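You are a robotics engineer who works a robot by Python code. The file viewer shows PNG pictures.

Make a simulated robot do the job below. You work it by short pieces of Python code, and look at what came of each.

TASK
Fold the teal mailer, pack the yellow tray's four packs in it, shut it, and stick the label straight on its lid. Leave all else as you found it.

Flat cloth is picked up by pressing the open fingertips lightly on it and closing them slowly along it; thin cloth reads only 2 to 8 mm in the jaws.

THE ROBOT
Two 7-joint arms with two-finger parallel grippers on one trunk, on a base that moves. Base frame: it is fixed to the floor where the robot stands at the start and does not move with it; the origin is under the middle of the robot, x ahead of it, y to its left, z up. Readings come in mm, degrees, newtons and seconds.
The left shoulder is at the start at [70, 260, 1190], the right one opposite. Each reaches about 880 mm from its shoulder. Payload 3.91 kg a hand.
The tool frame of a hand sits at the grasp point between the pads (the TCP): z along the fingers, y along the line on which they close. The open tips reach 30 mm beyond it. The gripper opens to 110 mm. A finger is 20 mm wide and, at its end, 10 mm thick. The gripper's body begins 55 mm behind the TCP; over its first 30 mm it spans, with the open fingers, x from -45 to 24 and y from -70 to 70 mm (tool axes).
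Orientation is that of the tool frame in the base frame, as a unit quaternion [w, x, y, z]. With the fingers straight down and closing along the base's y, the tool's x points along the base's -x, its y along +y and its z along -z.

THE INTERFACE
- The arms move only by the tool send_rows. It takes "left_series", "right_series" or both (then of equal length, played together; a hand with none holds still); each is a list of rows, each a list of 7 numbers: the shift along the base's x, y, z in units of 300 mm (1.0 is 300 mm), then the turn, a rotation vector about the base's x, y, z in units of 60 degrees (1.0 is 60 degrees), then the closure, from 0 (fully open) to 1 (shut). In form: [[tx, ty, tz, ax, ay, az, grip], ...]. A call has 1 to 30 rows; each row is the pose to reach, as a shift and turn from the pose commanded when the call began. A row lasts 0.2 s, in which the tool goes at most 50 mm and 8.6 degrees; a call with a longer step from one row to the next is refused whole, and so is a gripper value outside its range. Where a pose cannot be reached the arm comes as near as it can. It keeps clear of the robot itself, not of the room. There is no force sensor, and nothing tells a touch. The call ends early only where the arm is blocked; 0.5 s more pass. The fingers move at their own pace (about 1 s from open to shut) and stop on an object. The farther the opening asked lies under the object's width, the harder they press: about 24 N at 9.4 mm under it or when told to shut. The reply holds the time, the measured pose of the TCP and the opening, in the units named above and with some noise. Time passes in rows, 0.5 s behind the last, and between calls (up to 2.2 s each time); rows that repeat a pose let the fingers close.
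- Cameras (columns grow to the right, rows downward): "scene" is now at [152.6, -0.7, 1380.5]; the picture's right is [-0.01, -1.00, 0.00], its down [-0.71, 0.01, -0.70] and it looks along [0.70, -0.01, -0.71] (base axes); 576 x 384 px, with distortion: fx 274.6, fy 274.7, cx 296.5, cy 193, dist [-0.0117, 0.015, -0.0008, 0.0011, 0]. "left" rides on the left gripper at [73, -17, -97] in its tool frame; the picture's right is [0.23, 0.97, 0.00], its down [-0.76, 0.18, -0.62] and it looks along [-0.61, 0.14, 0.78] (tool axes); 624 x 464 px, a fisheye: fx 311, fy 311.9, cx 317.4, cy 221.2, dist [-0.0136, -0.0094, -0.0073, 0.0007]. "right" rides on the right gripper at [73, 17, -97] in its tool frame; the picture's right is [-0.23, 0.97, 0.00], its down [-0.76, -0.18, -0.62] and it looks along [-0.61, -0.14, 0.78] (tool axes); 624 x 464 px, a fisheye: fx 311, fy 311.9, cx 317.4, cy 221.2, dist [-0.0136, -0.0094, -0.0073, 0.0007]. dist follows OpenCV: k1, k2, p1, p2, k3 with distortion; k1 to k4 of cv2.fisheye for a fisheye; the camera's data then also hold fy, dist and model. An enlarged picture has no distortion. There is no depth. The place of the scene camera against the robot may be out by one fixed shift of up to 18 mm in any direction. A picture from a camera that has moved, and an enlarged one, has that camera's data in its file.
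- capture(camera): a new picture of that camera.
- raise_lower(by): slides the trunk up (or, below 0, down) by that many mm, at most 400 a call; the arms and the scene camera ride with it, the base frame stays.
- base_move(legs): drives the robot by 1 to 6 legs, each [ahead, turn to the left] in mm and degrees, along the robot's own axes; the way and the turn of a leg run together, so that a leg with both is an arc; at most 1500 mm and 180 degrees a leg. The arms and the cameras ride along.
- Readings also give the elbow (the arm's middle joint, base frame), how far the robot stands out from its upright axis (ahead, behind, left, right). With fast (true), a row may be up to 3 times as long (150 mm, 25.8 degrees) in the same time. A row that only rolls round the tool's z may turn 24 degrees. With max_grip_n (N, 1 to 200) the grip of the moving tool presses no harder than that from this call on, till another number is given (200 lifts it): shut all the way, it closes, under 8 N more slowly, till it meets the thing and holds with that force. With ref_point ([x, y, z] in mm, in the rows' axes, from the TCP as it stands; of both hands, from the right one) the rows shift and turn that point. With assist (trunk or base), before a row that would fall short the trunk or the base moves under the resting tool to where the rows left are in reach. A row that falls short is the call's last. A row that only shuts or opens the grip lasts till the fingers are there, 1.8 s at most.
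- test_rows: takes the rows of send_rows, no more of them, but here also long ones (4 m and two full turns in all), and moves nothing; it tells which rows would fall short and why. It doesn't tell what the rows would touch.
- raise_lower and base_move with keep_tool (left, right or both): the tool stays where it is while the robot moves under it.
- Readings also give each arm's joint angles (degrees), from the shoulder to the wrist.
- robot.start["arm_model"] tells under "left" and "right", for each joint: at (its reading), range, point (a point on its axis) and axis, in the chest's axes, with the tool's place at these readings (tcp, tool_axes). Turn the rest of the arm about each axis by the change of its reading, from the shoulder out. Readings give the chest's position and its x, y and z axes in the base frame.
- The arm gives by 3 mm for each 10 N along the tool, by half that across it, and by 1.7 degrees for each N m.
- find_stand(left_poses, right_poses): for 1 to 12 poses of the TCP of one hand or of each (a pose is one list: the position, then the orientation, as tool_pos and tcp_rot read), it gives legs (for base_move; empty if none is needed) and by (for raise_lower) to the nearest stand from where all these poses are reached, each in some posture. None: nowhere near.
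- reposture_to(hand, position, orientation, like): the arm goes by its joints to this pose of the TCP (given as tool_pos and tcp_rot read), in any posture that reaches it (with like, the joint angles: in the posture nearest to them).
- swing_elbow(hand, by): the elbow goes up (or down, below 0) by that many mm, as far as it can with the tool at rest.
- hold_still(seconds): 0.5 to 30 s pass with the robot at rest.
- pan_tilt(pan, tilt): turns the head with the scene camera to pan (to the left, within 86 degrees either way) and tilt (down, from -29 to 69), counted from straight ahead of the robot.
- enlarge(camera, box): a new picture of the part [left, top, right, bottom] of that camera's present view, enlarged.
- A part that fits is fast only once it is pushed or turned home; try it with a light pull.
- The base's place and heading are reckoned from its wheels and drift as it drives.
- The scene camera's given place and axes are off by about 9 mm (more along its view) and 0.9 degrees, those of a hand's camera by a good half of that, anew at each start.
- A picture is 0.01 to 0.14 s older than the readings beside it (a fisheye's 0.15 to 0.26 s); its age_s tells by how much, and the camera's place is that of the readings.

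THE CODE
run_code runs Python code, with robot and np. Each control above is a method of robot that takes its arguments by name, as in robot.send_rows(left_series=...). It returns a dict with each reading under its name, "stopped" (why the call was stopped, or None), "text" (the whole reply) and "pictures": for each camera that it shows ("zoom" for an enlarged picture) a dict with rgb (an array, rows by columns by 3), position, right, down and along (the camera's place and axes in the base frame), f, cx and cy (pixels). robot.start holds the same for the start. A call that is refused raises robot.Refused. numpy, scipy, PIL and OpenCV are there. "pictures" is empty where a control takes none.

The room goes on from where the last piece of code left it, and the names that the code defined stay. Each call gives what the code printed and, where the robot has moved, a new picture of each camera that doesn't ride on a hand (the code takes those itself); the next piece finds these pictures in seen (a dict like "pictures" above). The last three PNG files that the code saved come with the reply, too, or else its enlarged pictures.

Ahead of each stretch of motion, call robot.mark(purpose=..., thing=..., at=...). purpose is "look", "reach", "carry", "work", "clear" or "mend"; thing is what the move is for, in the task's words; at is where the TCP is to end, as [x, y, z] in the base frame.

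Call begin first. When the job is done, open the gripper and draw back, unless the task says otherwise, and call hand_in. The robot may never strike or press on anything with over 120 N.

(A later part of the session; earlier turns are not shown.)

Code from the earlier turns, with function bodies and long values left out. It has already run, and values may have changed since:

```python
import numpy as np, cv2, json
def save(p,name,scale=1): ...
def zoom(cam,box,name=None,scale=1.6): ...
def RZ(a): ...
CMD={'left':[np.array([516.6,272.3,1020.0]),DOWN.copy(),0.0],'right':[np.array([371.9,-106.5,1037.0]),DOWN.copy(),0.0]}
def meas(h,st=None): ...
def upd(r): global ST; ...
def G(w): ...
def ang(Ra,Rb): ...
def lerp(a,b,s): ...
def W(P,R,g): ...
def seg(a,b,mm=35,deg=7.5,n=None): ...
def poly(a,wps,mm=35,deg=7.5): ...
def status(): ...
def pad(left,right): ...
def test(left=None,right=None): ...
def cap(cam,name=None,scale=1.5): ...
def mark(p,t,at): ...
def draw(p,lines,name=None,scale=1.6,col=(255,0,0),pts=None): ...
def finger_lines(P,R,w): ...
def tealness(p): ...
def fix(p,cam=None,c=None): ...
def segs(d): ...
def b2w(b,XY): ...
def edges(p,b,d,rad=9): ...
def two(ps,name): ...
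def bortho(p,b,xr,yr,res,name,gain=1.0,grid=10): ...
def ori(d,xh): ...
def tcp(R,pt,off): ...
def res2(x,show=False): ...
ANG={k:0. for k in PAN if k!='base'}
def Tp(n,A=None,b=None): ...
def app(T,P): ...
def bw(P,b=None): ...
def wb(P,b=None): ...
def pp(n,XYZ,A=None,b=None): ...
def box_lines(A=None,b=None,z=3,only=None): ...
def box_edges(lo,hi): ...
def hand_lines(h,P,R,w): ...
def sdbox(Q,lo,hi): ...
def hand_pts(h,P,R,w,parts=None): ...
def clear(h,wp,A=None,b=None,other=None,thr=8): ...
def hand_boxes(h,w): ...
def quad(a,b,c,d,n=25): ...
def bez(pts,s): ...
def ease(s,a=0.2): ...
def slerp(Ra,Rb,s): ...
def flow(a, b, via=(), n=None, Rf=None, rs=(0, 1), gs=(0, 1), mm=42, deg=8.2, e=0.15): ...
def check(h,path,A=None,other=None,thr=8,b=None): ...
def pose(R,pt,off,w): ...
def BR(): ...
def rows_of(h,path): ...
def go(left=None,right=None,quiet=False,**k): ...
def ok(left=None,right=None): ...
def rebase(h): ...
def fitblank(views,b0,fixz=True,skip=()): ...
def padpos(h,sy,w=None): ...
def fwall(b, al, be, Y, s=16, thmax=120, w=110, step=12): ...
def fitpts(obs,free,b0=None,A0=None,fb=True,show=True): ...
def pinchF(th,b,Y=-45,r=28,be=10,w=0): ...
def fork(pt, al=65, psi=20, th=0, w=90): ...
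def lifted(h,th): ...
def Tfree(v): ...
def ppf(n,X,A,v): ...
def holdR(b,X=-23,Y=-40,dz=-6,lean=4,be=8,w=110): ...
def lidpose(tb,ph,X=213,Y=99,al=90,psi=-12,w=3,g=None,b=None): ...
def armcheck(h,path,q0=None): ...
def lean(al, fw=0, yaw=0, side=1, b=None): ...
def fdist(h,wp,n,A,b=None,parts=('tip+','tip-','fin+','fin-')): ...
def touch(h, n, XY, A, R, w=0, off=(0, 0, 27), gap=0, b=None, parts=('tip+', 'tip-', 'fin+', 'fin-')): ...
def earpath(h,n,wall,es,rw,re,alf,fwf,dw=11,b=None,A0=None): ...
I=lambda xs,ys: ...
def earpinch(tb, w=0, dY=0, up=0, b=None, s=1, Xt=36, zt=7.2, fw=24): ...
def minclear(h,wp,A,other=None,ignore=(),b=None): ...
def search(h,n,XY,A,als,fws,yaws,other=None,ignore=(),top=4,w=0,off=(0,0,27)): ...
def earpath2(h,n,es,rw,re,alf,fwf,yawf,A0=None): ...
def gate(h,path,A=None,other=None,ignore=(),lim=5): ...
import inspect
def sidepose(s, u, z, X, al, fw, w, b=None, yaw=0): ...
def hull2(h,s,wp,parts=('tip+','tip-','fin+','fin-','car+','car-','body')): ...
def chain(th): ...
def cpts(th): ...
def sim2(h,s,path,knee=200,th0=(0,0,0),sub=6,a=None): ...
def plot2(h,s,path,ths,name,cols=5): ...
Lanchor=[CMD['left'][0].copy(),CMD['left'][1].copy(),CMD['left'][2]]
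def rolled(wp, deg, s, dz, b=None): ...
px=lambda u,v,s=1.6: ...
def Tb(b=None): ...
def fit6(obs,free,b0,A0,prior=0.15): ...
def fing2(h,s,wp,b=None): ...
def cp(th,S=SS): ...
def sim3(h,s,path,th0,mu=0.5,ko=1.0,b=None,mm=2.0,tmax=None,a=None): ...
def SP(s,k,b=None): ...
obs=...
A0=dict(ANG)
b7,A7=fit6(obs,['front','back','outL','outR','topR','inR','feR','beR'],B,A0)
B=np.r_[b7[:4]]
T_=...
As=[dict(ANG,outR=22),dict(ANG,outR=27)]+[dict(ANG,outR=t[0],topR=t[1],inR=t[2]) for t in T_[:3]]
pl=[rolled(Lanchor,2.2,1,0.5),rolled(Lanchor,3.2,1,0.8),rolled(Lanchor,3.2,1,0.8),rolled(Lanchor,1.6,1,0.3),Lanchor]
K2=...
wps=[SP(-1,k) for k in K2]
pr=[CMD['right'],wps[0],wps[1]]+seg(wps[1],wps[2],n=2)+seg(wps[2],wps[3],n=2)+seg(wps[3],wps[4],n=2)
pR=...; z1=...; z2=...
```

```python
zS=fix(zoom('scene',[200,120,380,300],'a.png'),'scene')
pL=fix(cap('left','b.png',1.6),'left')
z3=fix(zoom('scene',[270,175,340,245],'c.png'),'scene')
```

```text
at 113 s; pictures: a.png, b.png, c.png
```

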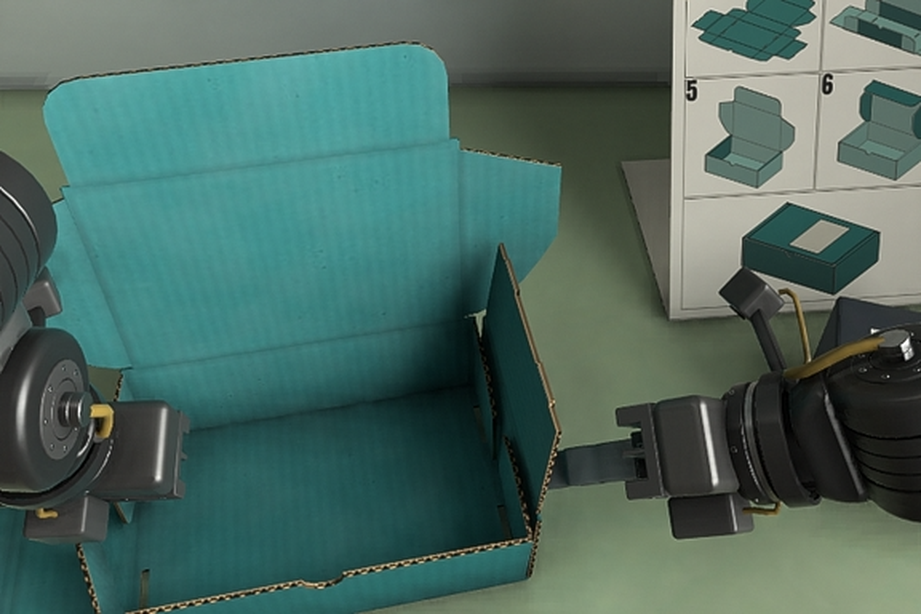

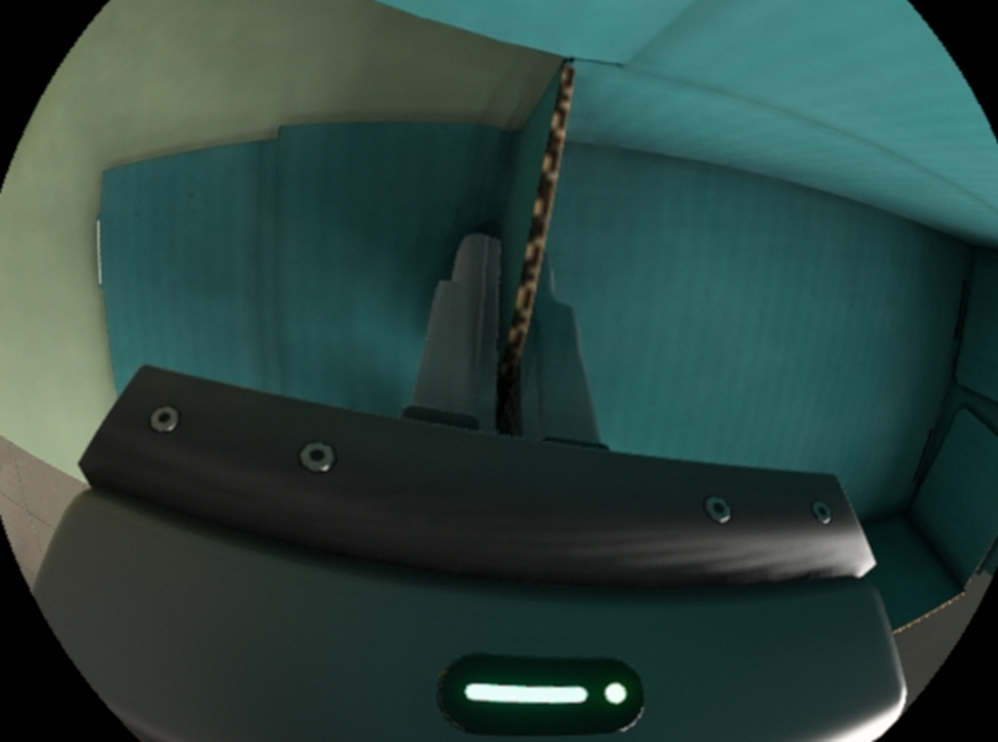

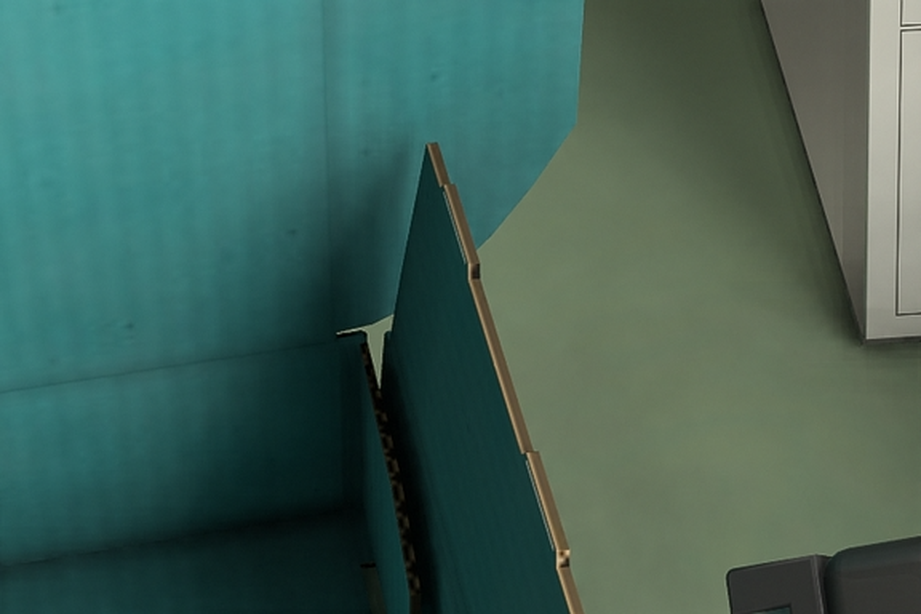

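```python
obs=[(z1,'inL',(-70,265,3),px(144,574)),(z1,'outL',(-77,189,3),px(423,546)),(z1,'front',(-146.3,115,1.5),px(626,421)),(z1,'front',(-75.5,115,0),px(695,491)),
(z2,'front',(-146.3,-115,1.5),px(463,427)),(z2,'outR',(-77,-117,1.5),px(461,484)),(zS,'inR',(70,-265,1.5),px(502,244)),(zS,'inR',(-70,-265,1.5),px(559,432)),(z3,'back',(146.5,-115,1.5),px(364,334)),(z3,'outR',(77,-189,3),px(385,333)),
(pR,'inR',(-70,-265,0),px(193,449)),(z2,'feR',(-128.5,-186,1.5),px(426,271)),(zS,'lid',(294,-107,3),px(457,139)),(zS,'lid',(294,107,3),px(62,187)),(zS,'wingR',(266,-168.7,3),px(560,165))]
A0=dict(ANG); A0.update(outR=85,topR=3,inR=3,outL=0)
b7,A7=fit6(obs,['front','back','lid','outL','outR','topR','inR','feR'],np.r_[615,95,10,823],A0)
draw(zS,box_lines(A7,b7),'a.png'); draw(pR,box_lines(A7,b7),'b.png')
print(wb(meas('right')[0]+CMD['right'][1]@np.array([0,-5,30.]),b7[:4]), wb(meas('left')[0]+meas('left')[1]@np.array([0,0,30.]),b7[:4]))
```

```text
b [618.7  94.6  10.2 823.   -0.1   0.    0.2] {'front': 81.3, 'back': 87.8, 'lid': -1.2, 'outL': -0.2, 'outR': 86.1, 'topR': -1.6, 'inR': -1.0, 'feR': 88.7} res [0.  0.6 0.8 0.9 0.5 2.4 1.8 0.6 0.  0.3 0.7 0.1 0.3 0.2 0.4]
corner z [-0.   0.   0.5  0.5]
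[ -39.1 -125.5   58.6] [ 34.3 120.1   6.7]
at 113 s; pictures: a.png, b.png
```

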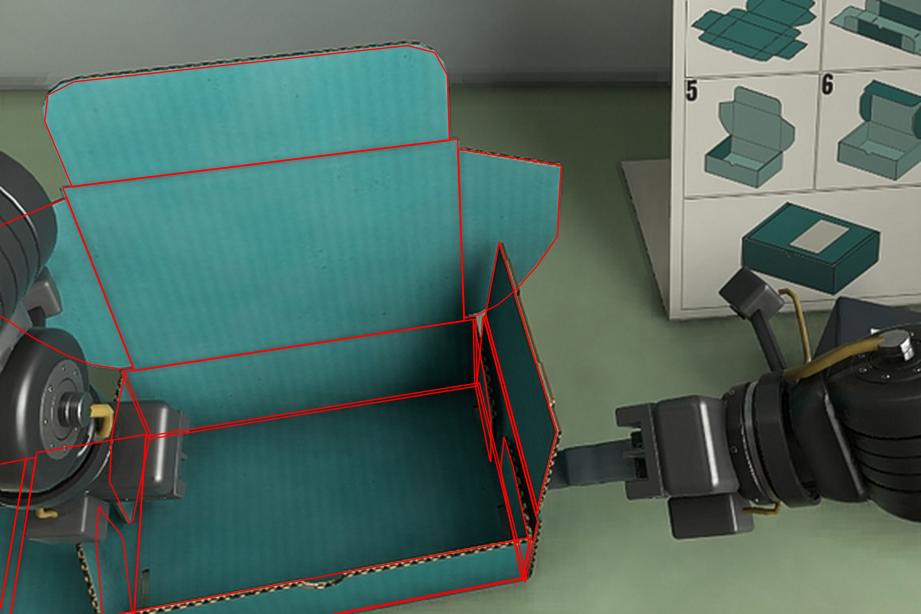

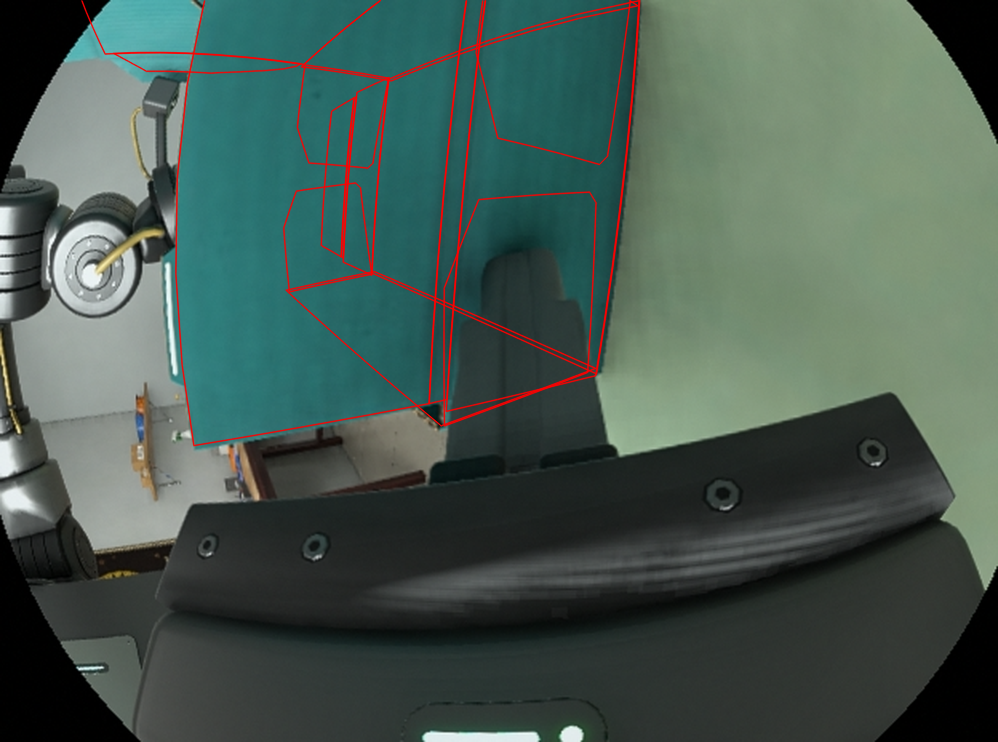

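```python
B=np.r_[b7[:4]]; ANG.update({k:A7[k] for k in ('front','back','lid','feR','outR','topR','inR')}); ANG.update(beR=91,beL=80,feL=78)
src=inspect.getsource(sim3).replace("def sim3(h,s,path,th0,mu=0.5,ko=1.0,","def sim4(h,s,path,th0,mu=0.5,ko=1.0,").replace("K=np.array([ko,1,1.])/30","K=np.array([ko,.45,.45])/30; PL=np.array([.55,0,0]); FR=np.array([6,2,2.])").replace("0.55*tmax","PL*tmax").replace("+6*np.sqrt","+FR*np.sqrt")
exec(src)
K3=[(125.5,58.6,-39,53,28,0,-5),(126,76,-37,57,23,20,-3),(117,93,-35,58,18,40,-1),(99,101,-33,53,15,55),(79,95,-31,43,14,54),(69,80,-30,28,13,52),(70,60,-29,14,12,46),(78,40,-28,5,12,37),(89,25,-28,0,12,26),(98,20,-28,0,12,16)]
p=[SP(-1,k) for k in K3]
for wp,k in zip(p,K3):
    w=k[5]; R=wp[1]; kk=np.sign(R[:,1]@np.array([0,1,0])); print(wb(wp[0]+R@np.array([0,-kk*w/2,30])).round(1),end=' ')
print()
for i,(mu,ko) in enumerate(((1.0,1.5),(0.5,3),(0.2,4))):
    T_=sim4('right',-1,p,(86,0,0),mu,ko,mm=2.5); print(mu,ko,[(int(t[0]),int(t[1]+t[2])) for t in T_])
    if i==1: TH=T_; plot2('right',-1,p,T_,'a.png')
As=[dict(ANG,outR=t[0],topR=t[1],inR=t[2]) for t in TH]
check('right',p,As,Lanchor,thr=16); armcheck('right',p); ok(None,p)
```

```text
[ -37.4 -128.7   55.1] [ -29.5 -140.    56.7] [ -23.6 -141.    56.7] [ -20.6 -135.1   54.7] [ -21.3 -122.1   56. ] [ -24.  -119.3   53.9] [ -26.4 -119.5   47.9] [ -27.2 -119.8   36.4] [ -28. -120.   25.] [ -28. -119.   20.] 
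1.0 1.5 [(86, 0), (86, 1), (86, 28), (89, 45), (91, 70), (91, 94), (90, 119), (87, 144), (88, 163), (89, 173)]
0.5 3 [(86, 0), (86, 5), (83, 40), (73, 79), (85, 79), (88, 96), (88, 120), (86, 144), (88, 163), (89, 173)]
0.2 4 [(85, 0), (86, 7), (63, 91), (73, 80), (85, 80), (88, 97), (87, 120), (86, 144), (88, 163), (89, 173)]
right near: {'tip+/outR': (-0.7, 7), 'fin+/outR': (-0.7, 8), 'fin+/topR': (-0.7, 8), 'tip-/inR': (-0.2, 2), 'tip-/outR': (0.1, 0), 'tip-/topR': (0.2, 1), 'tip+/feR': (1.2, 9), 'fin+/feR': (1.2, 9), 'fin-/inR': (3.7, 9), 'tip+/topR': (4.5, 6), 'tip-/feR': (4.8, 0), 'fin+/inR': (5.8, 8), 'fin-/topR': (7.1, 9), 'tip+/inR': (8.7, 9), 'fin-/feR': (11.4, 9), 'fin-/outR': (13.3, 9), 'tip+/base': (15.1, 9), 'tip-/base': (15.1, 9)}
right arm lowest (934, 0, array([ 559., -219.,  992.])) {} q end [ 102.   -1. -120.  109.  -59.   -9.    7.]
every row is in reach
at 113 s; pictures: scene, a.png
```

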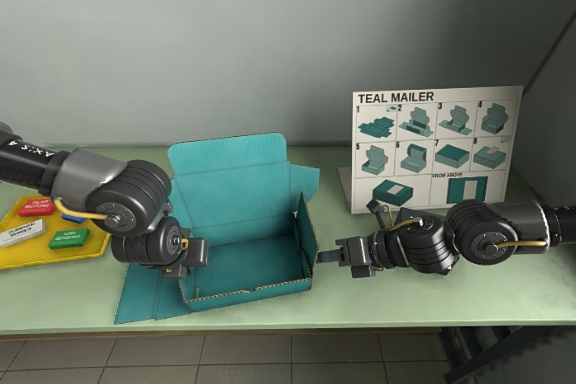

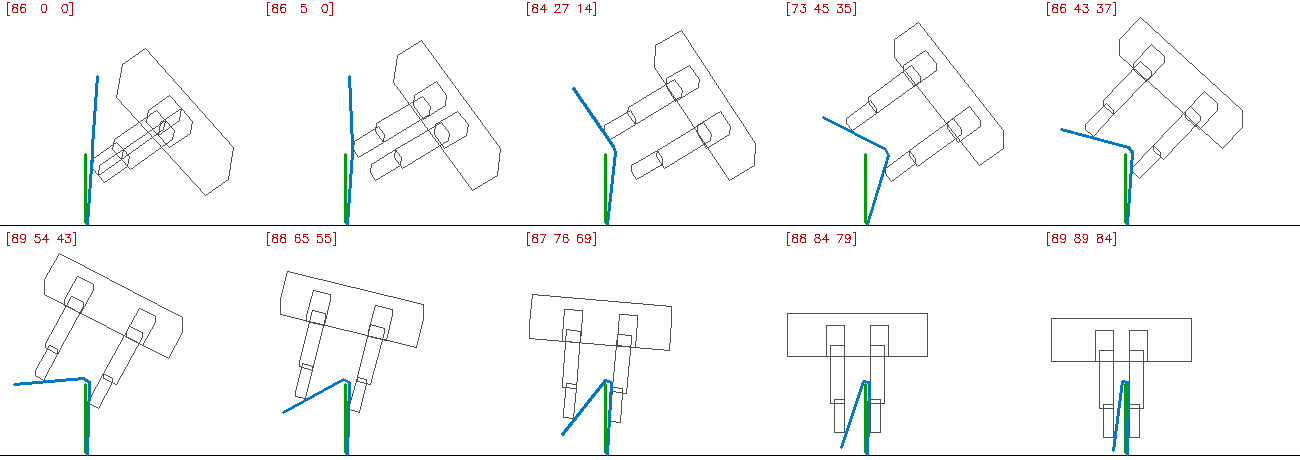

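```python
def lead(path,k=1):
    return [W(wp[0],wp[1],path[min(i+k,len(path)-1)][2]) for i,wp in enumerate(path)]
pr=poly(CMD['right'],p[1:6],mm=13,deg=6.5); print(len(pr))
pr=lead(pr,1)
if ok(None,pr):
    mark('work','roll the right inner wall of the teal mailer over the ears',pr[-1][0])
    go(right=pr)
    ANG.update(As[5])
    z2=fix(zoom('scene',[230,190,360,320]),'scene'); draw(z2,box_lines(),'a.png')
    pR=fix(cap('right'),'right'); draw(pR,box_lines(),'b.png')
    z1=fix(zoom('scene',[100,240,220,330]),'scene'); draw(z1,box_lines(),'c.png')
```

```text
10
every row is in reach
left P [619.7 216.9 855. ] err [2.  1.8 5.2] rot err [-0.1  0.1  0.3] w 2.6 q [98, 28, -124, 125, -62, -32, 3]
right P [606.8 -19.7 914.1] err [0.7 0.2 2.5] rot err [ 0.  -0.4 -0.3] w 52.6 q [98, 21, -114, 117, -38, -11, -13]
chest [143.9, 1.1, 1192.2] t 115.2
at 115 s; pictures: scene, a.png, b.png, c.png
```

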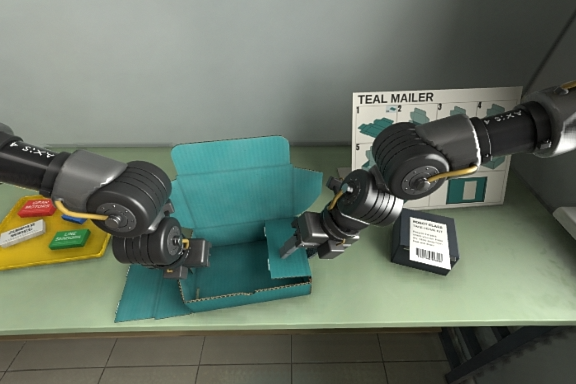

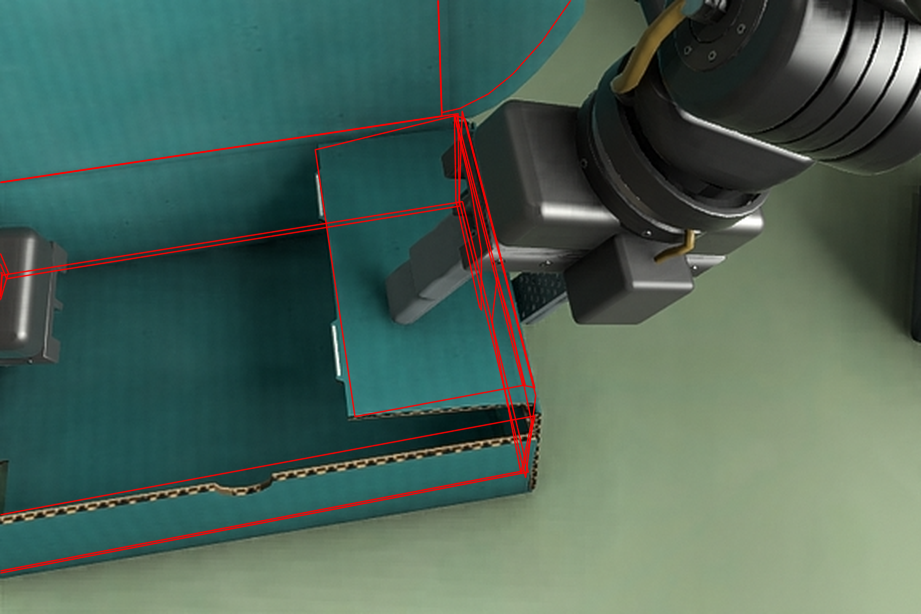

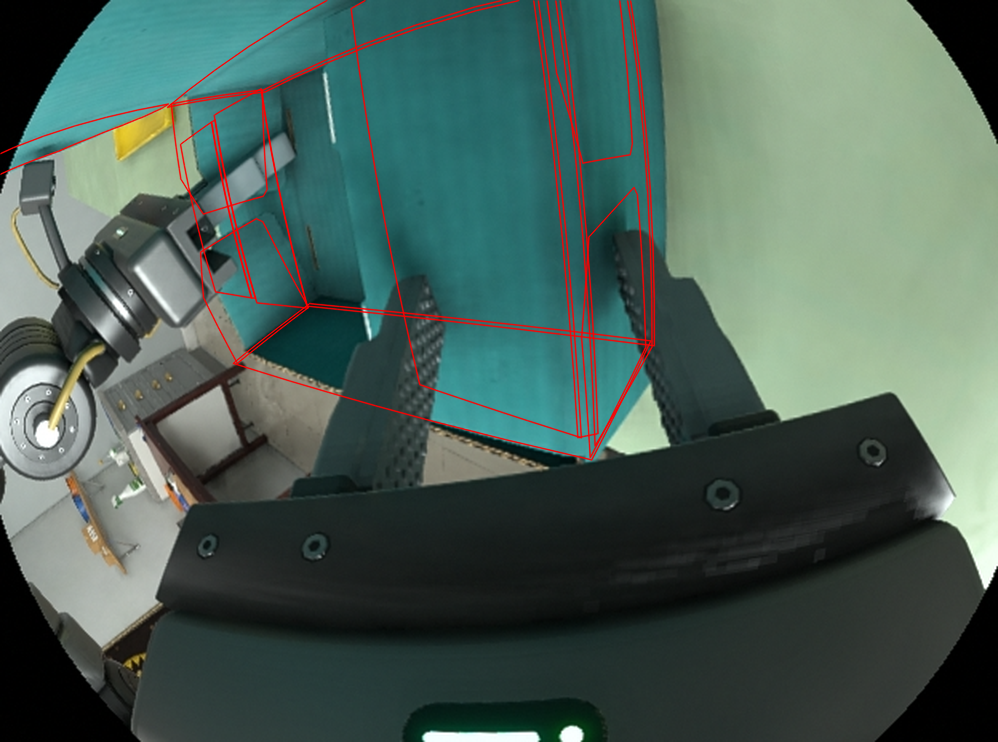

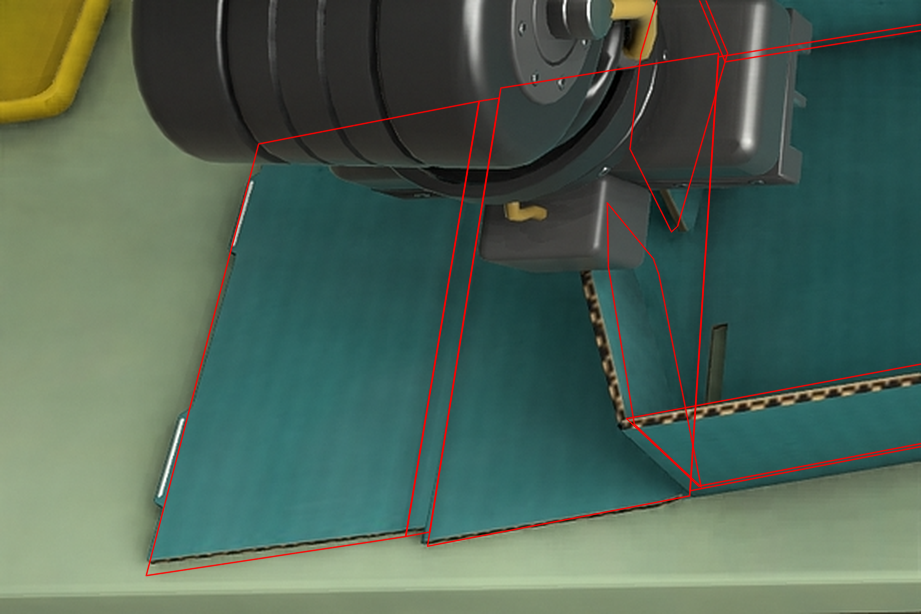

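```python
obs=[(z1,'inL',(-70,265,3),px(149,561)),(z1,'outL',(-77,189,3),px(422,541)),(z1,'front',(-146.3,115,1.5),px(623,425)),(z1,'front',(-75.5,115,0),px(692,496)),
(z2,'front',(-146.3,-115,1.5),px(532,438)),(z2,'outR',(-77,-117,0),px(533,491)),(z2,'inR',(70,-265,0),px(316,148)),(z2,'inR',(-70,-265,0),px(349,416)),(z2,'outR',(-77,-189,0),px(541,413)),
(pR,'inR',(-25,-268,0),px(362,303)),(pR,'inR',(25,-268,0),px(331,142))]
b7,A7=fit6(obs,['front','outL','outR','topR','inR'],np.r_[615,95,8.5,823],ANG)
draw(z2,box_lines(A7,b7),'a.png'); draw(pR,box_lines(A7,b7),'b.png')
P,R=meas('right'); print(wb(P+R@np.array([0,-31,30.]),b7[:4]),wb(P+R@np.array([0,26,30.]),b7[:4]))
```

```text
b [615.4  93.2   8.4 823.    0.1  -0.6   0.9] {'front': 81.7, 'outL': -0.8, 'outR': 89.7, 'topR': 54.1, 'inR': 33.4} res [0.2 0.5 1.  0.4 1.3 0.5 4.1 0.8 0.3 0.8 4.8]
corner z [ 1.9  0.3  1.6 -0. ]
[-23.3 -68.9  82.5] [ -15.8 -119.1   56.5]
at 115 s; pictures: a.png, b.png
```

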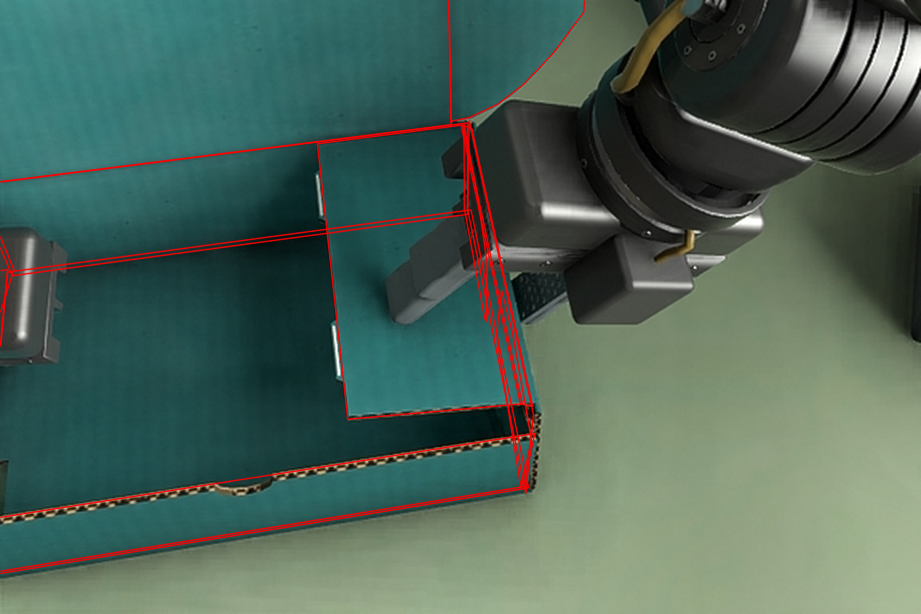

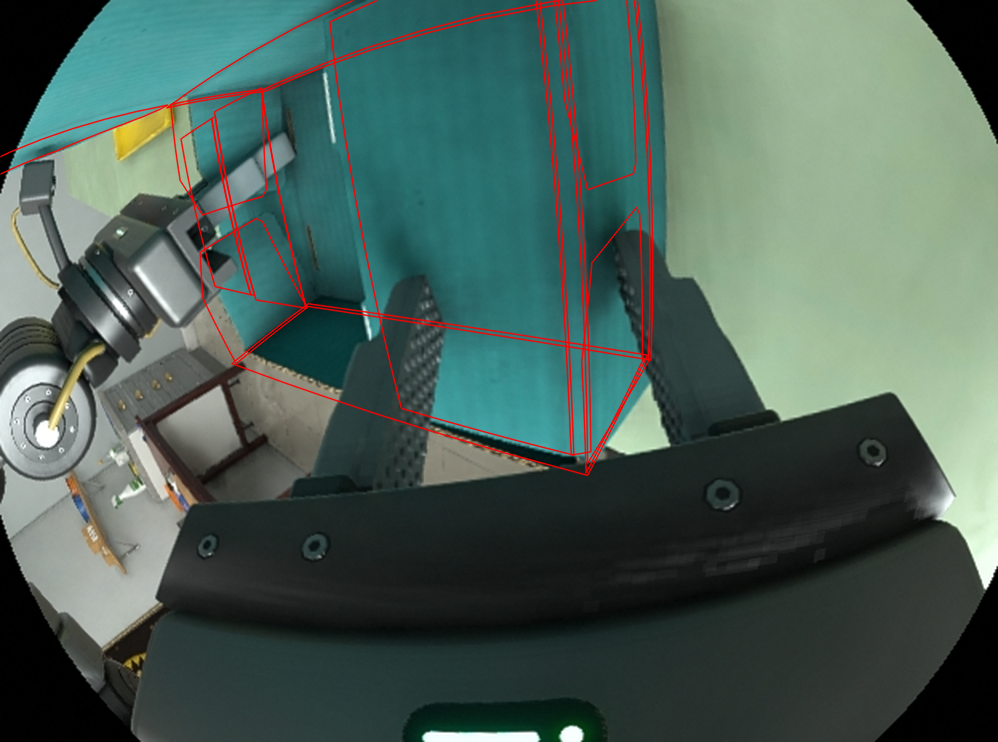

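```python
B=np.r_[b7[0],b7[1]-0.5,b7[2],823]; ANG.update({k:A7[k] for k in ('front','outR','topR','inR')})
K4=[(70,60,-22,14,12,46),(78,40,-21,5,12,37),(88,23,-21,0,12,27),(96,16,-21,0,12,18),(103.8,15,-21,0,12,9.9)]
p=[SP(-1,k) for k in K4]
pr=poly(CMD['right'],p,mm=12,deg=6)
sq=W(p[-1][0],p[-1][1],1.0); pr+=[sq]; print(len(pr))
if ok(None,pr):
    mark('work','press the right inner wall of the teal mailer out against the ears',pr[-1][0])
    r=go(right=pr); print(r['text'][:900])
    ANG.update(outR=90,topR=90,inR=90,feR=90,beR=90)
    z2=fix(zoom('scene',[230,190,360,320]),'scene'); draw(z2,box_lines(),'a.png')
    pR=fix(cap('right'),'right'); save(pR,'b.png',1.6)
    pL=fix(cap('left'),'left'); save(pL,'c.png',1.6)
```

```text
10
every row is in reach
left P [619.6 216.9 854.8] err [1.9 1.8 5. ] rot err [-0.1 -0.1  0.3] w 2.6 q [98, 28, -124, 125, -62, -32, 4]
right P [605.7 -24.2 871.5] err [ 0.6 -0.4  7.2] rot err [ 0.1 -0.4 -0.4] w 8.5 q [103, -2, -121, 109, -59, -9, 10]
chest [143.2, -0.6, 1189.0] t 117.7
clock: 117.7
left_tool_pos: [619.6, 216.9, 854.8]
left_tcp_rot: [-0.001, 0.981, 0.01, 0.192]
left_width: 2.6
left_joint angles: [98.3, 28.4, -123.6, 124.9, -62.4, -32.1, 3.5]
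left_elbow: [560.2, 418.0, 1221.7]
right_tool_pos: [605.7, -24.2, 871.5]
right_tcp_rot: [-0.008, 0.992, 0.07, 0.108]
right_width: 8.5
right_joint angles: [103.2, -1.5, -120.7, 109.2, -58.8, -9.4, 9.8]
right_elbow: [585.8, -222.4, 1256.7]
right joints allow a turn about the tool's z of: [160.0, -190.0]
trunk travel left (down, up): [-699.0, 241.0]
robot x, y, heading: [143.0, 0.4, -0.3]
stands out: [536.0, 284.0, 493.0, 328.0]
chest position: [143.2, -0.6, 1189.0]
chest axes: [[1.0, -0.0026, 0.0016], [0.0026, 1.0, 0.0013], [-0.0016, -0.0013, 1.0]]
head pan, tilt: [-0.5, 45.6]
at 118 s; pictures: scene, a.png, b.png, c.png
```

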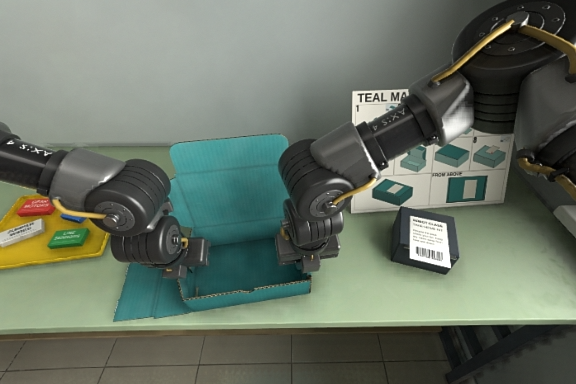

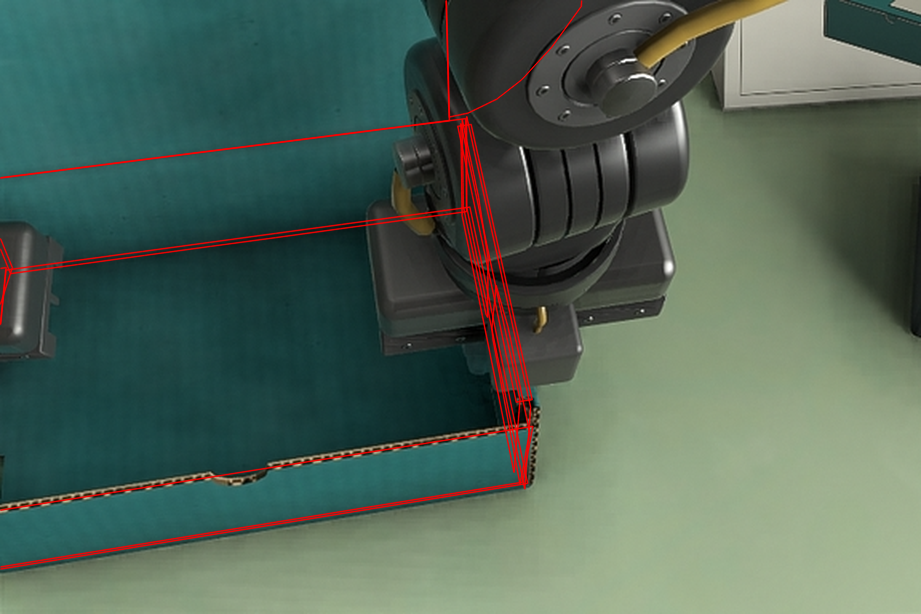

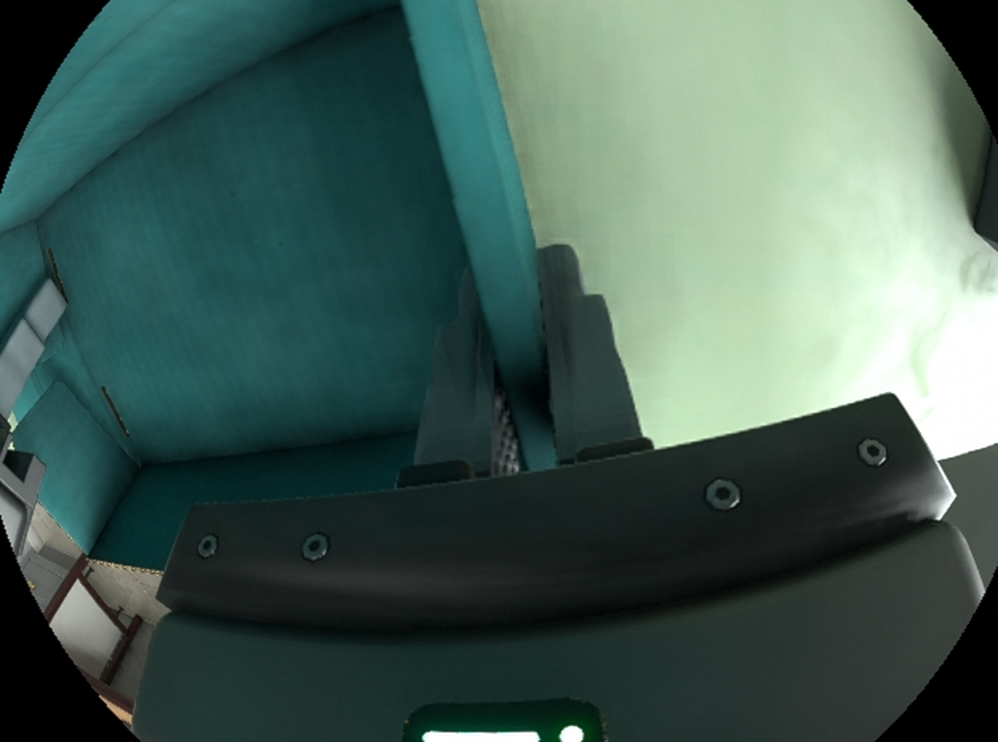

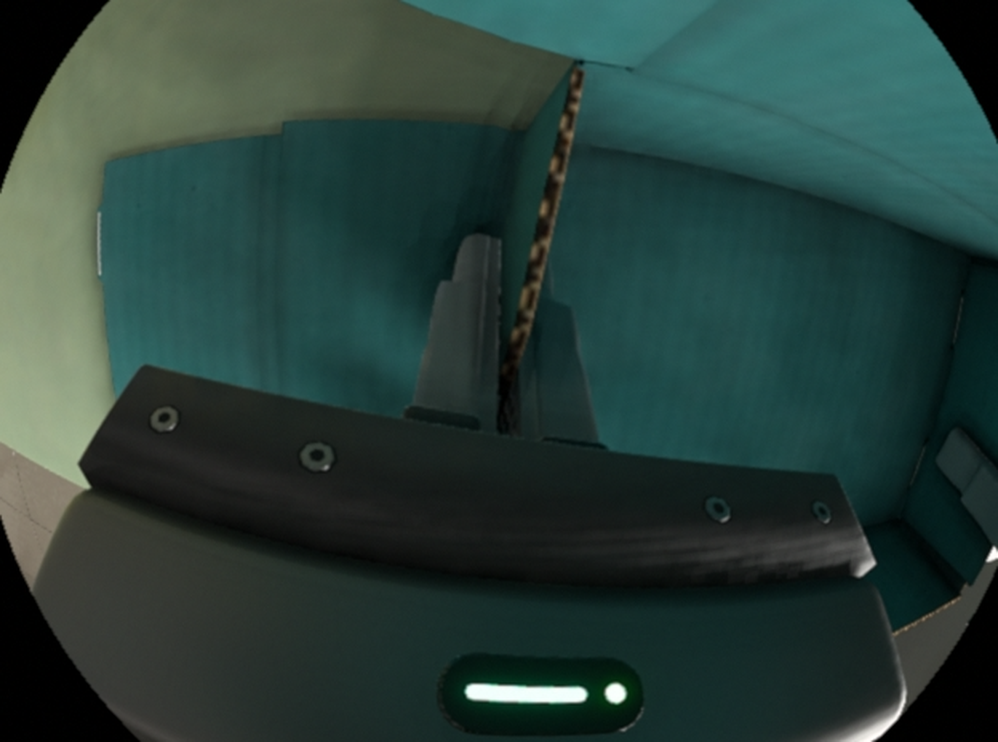

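```python
zl=zoom('left',[560,150,624,330],'a.png',1.6)
zl2=zoom('left',[580,165,624,225],'b.png',1.6)
zl3=zoom('left',[550,265,600,325],'c.png',1.6)
```

```text
at 118 s; pictures: a.png, b.png, c.png
```

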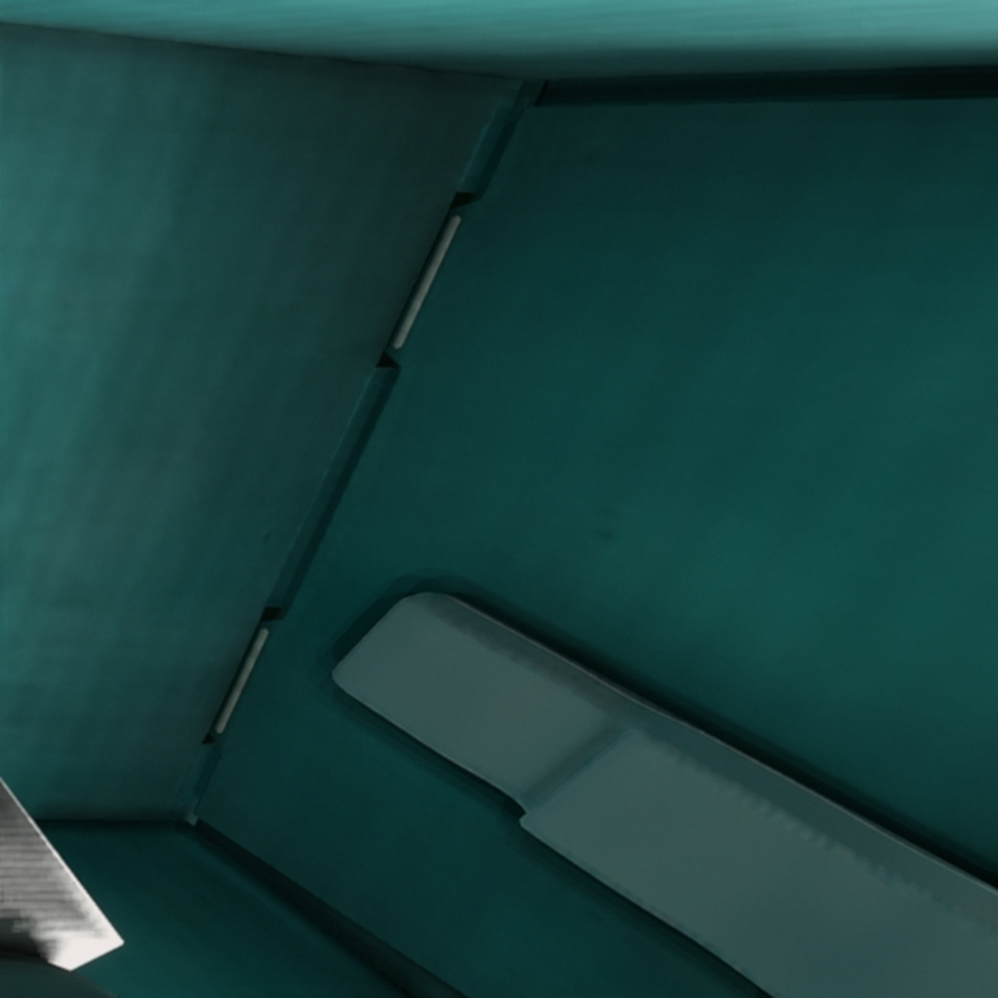

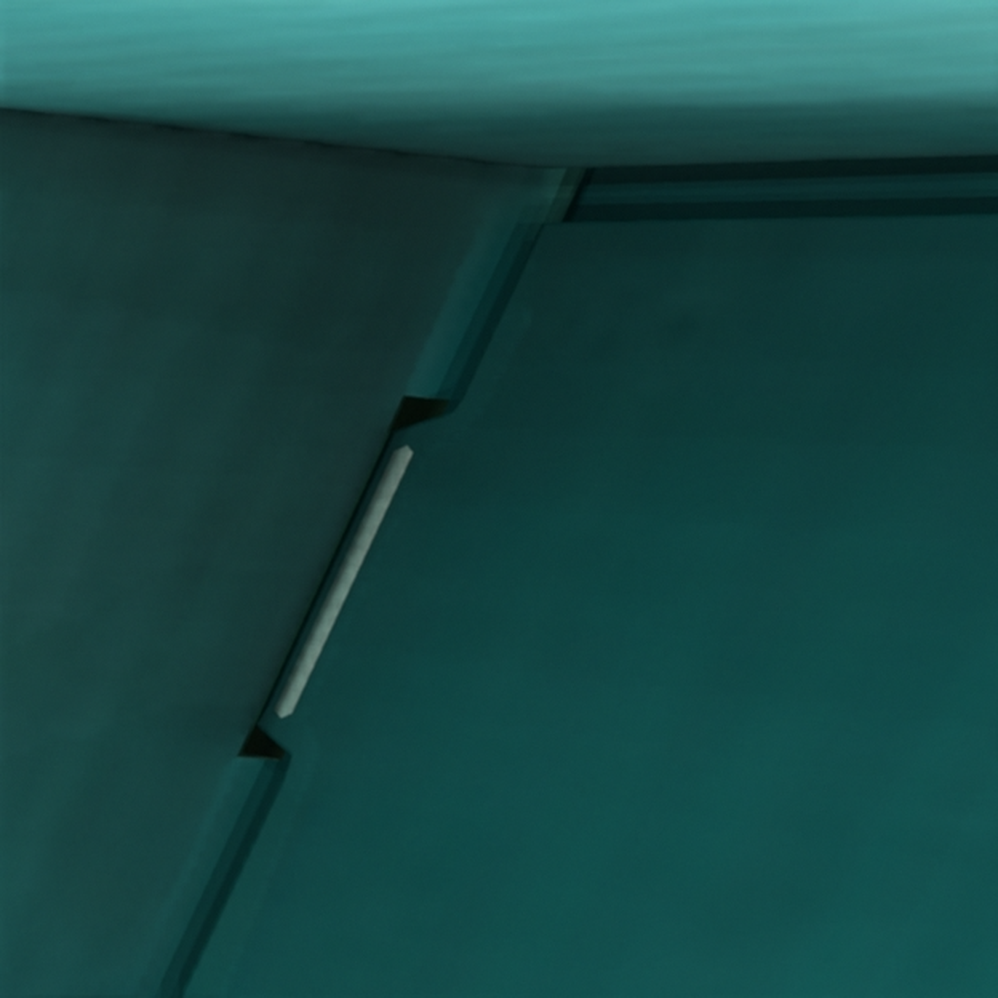

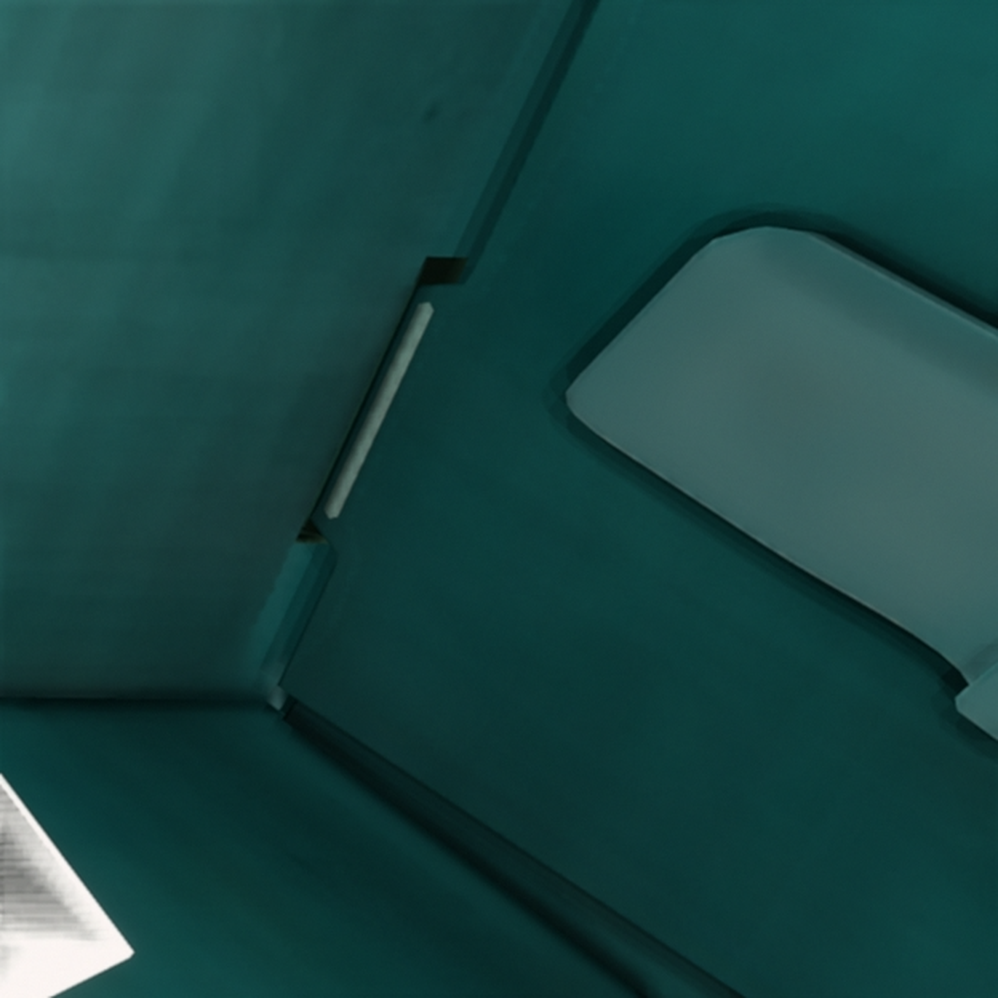

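```python
P0,R0,_=CMD['right']
pr=[W(P0+[0,0,-4],R0,1),W(P0+[0,0,-8],R0,1)]
mark('work','press the right inner wall of the teal mailer down',pr[-1][0])
r=go(right=pr); print([l for l in r['text'].split('\n') if not any(k in l for k in('left_','right','chest','trunk','stands','head','robot x'))])
zl=zoom('left',[560,150,624,330],'a.png',1.6)
pR=fix(cap('right'),'right'); save(pR,'b.png',1.6)
```

```text
left P [619.3 217.  854.8] err [1.6 1.9 5. ] rot err [-0.  -0.1  0.6] w 2.6 q [98, 28, -124, 125, -62, -32, 4]
right P [605.1 -24.  867.8] err [ 0.  -0.2 11.5] rot err [-0.1 -0.8 -0.4] w 9.0 q [103, -2, -121, 109, -59, -10, 10]
chest [141.6, -0.0, 1189.0] t 118.7
['clock: 118.7']
at 119 s; pictures: scene, a.png, b.png
```

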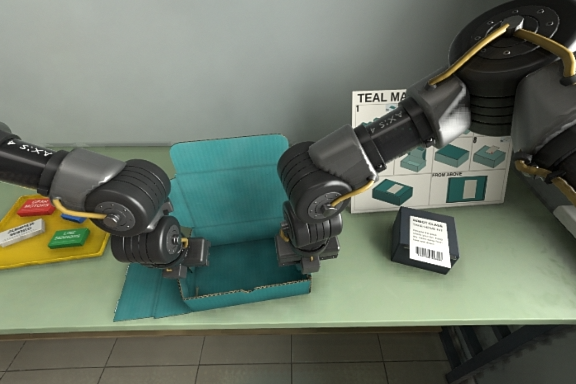

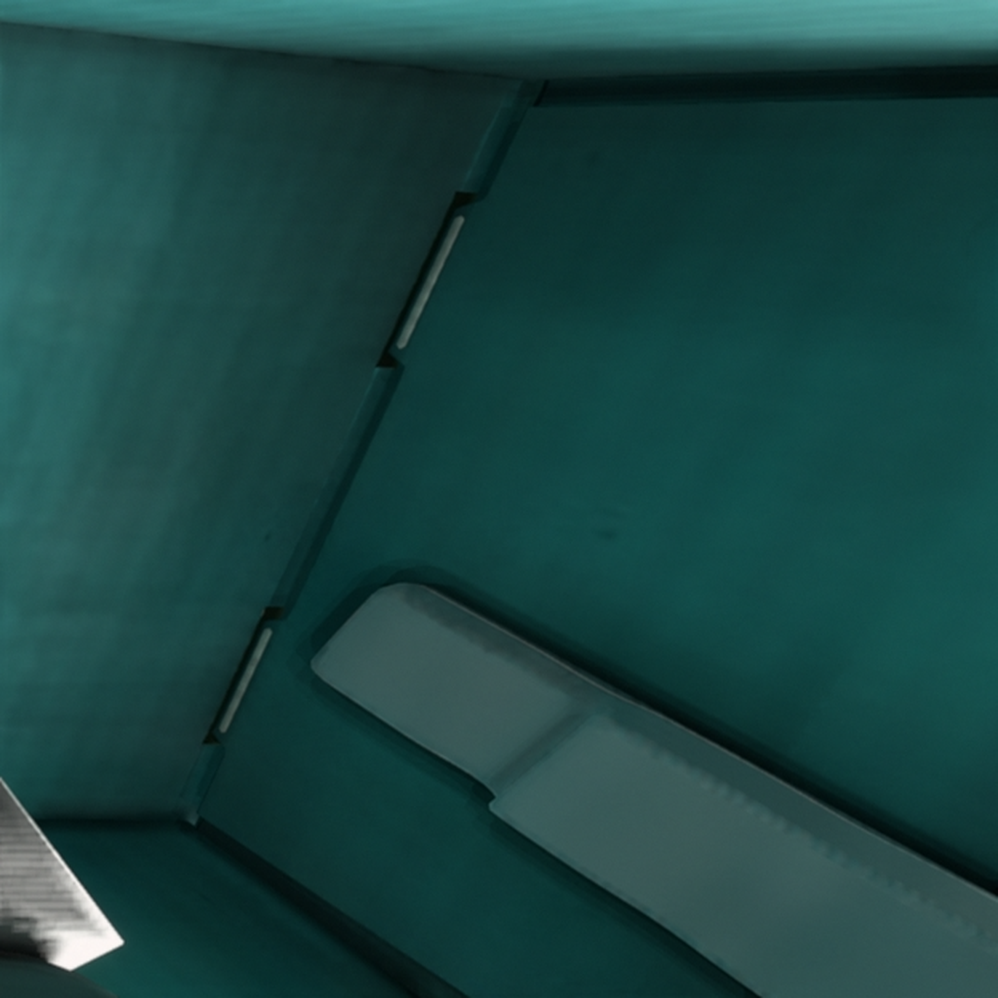

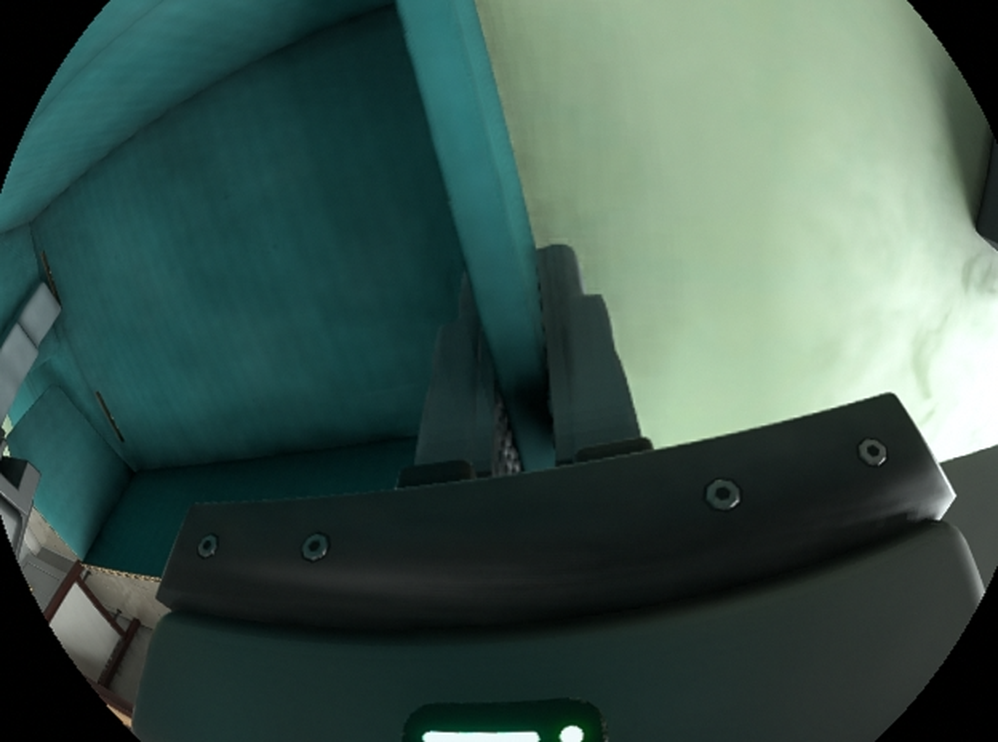

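```python
print(wb(meas('right')[0]+meas('right')[1]@np.array([0,0,30.])))
R=lean(-2.0,12,0,side=-1); wp=pose(R,bw((-21,-114.6,11)),(0,0,30),0)
pr=[wp,wp]
mark('work','press the right inner wall of the teal mailer down',wp[0])
r=go(right=pr,max_grip_n=8)
print(wb(meas('right')[0]+meas('right')[1]@np.array([0,0,30.])))
zl=zoom('left',[560,150,624,330],'a.png',1.6)
pR=fix(cap('right'),'right'); save(pR,'b.png',1.6)
zr=zoom('right',[0,130,130,340],'c.png',1.3)
```

```text
[ -20.6 -114.1   18.5]
left P [619.3 217.  854.8] err [1.6 1.9 5. ] rot err [-0.  -0.1  0.6] w 2.6 q [98, 28, -124, 125, -62, -32, 4]
right P [606.2 -23.4 865.1] err [1.1 0.2 4.8] rot err [ 0.3 -0.1  0. ] w 10.4 q [103, -3, -121, 108, -60, -9, 10]
chest [143.3, -0.0, 1188.8] t 119.6
[ -19.7 -114.4   15.8]
at 120 s; pictures: scene, a.png, b.png, c.png
```

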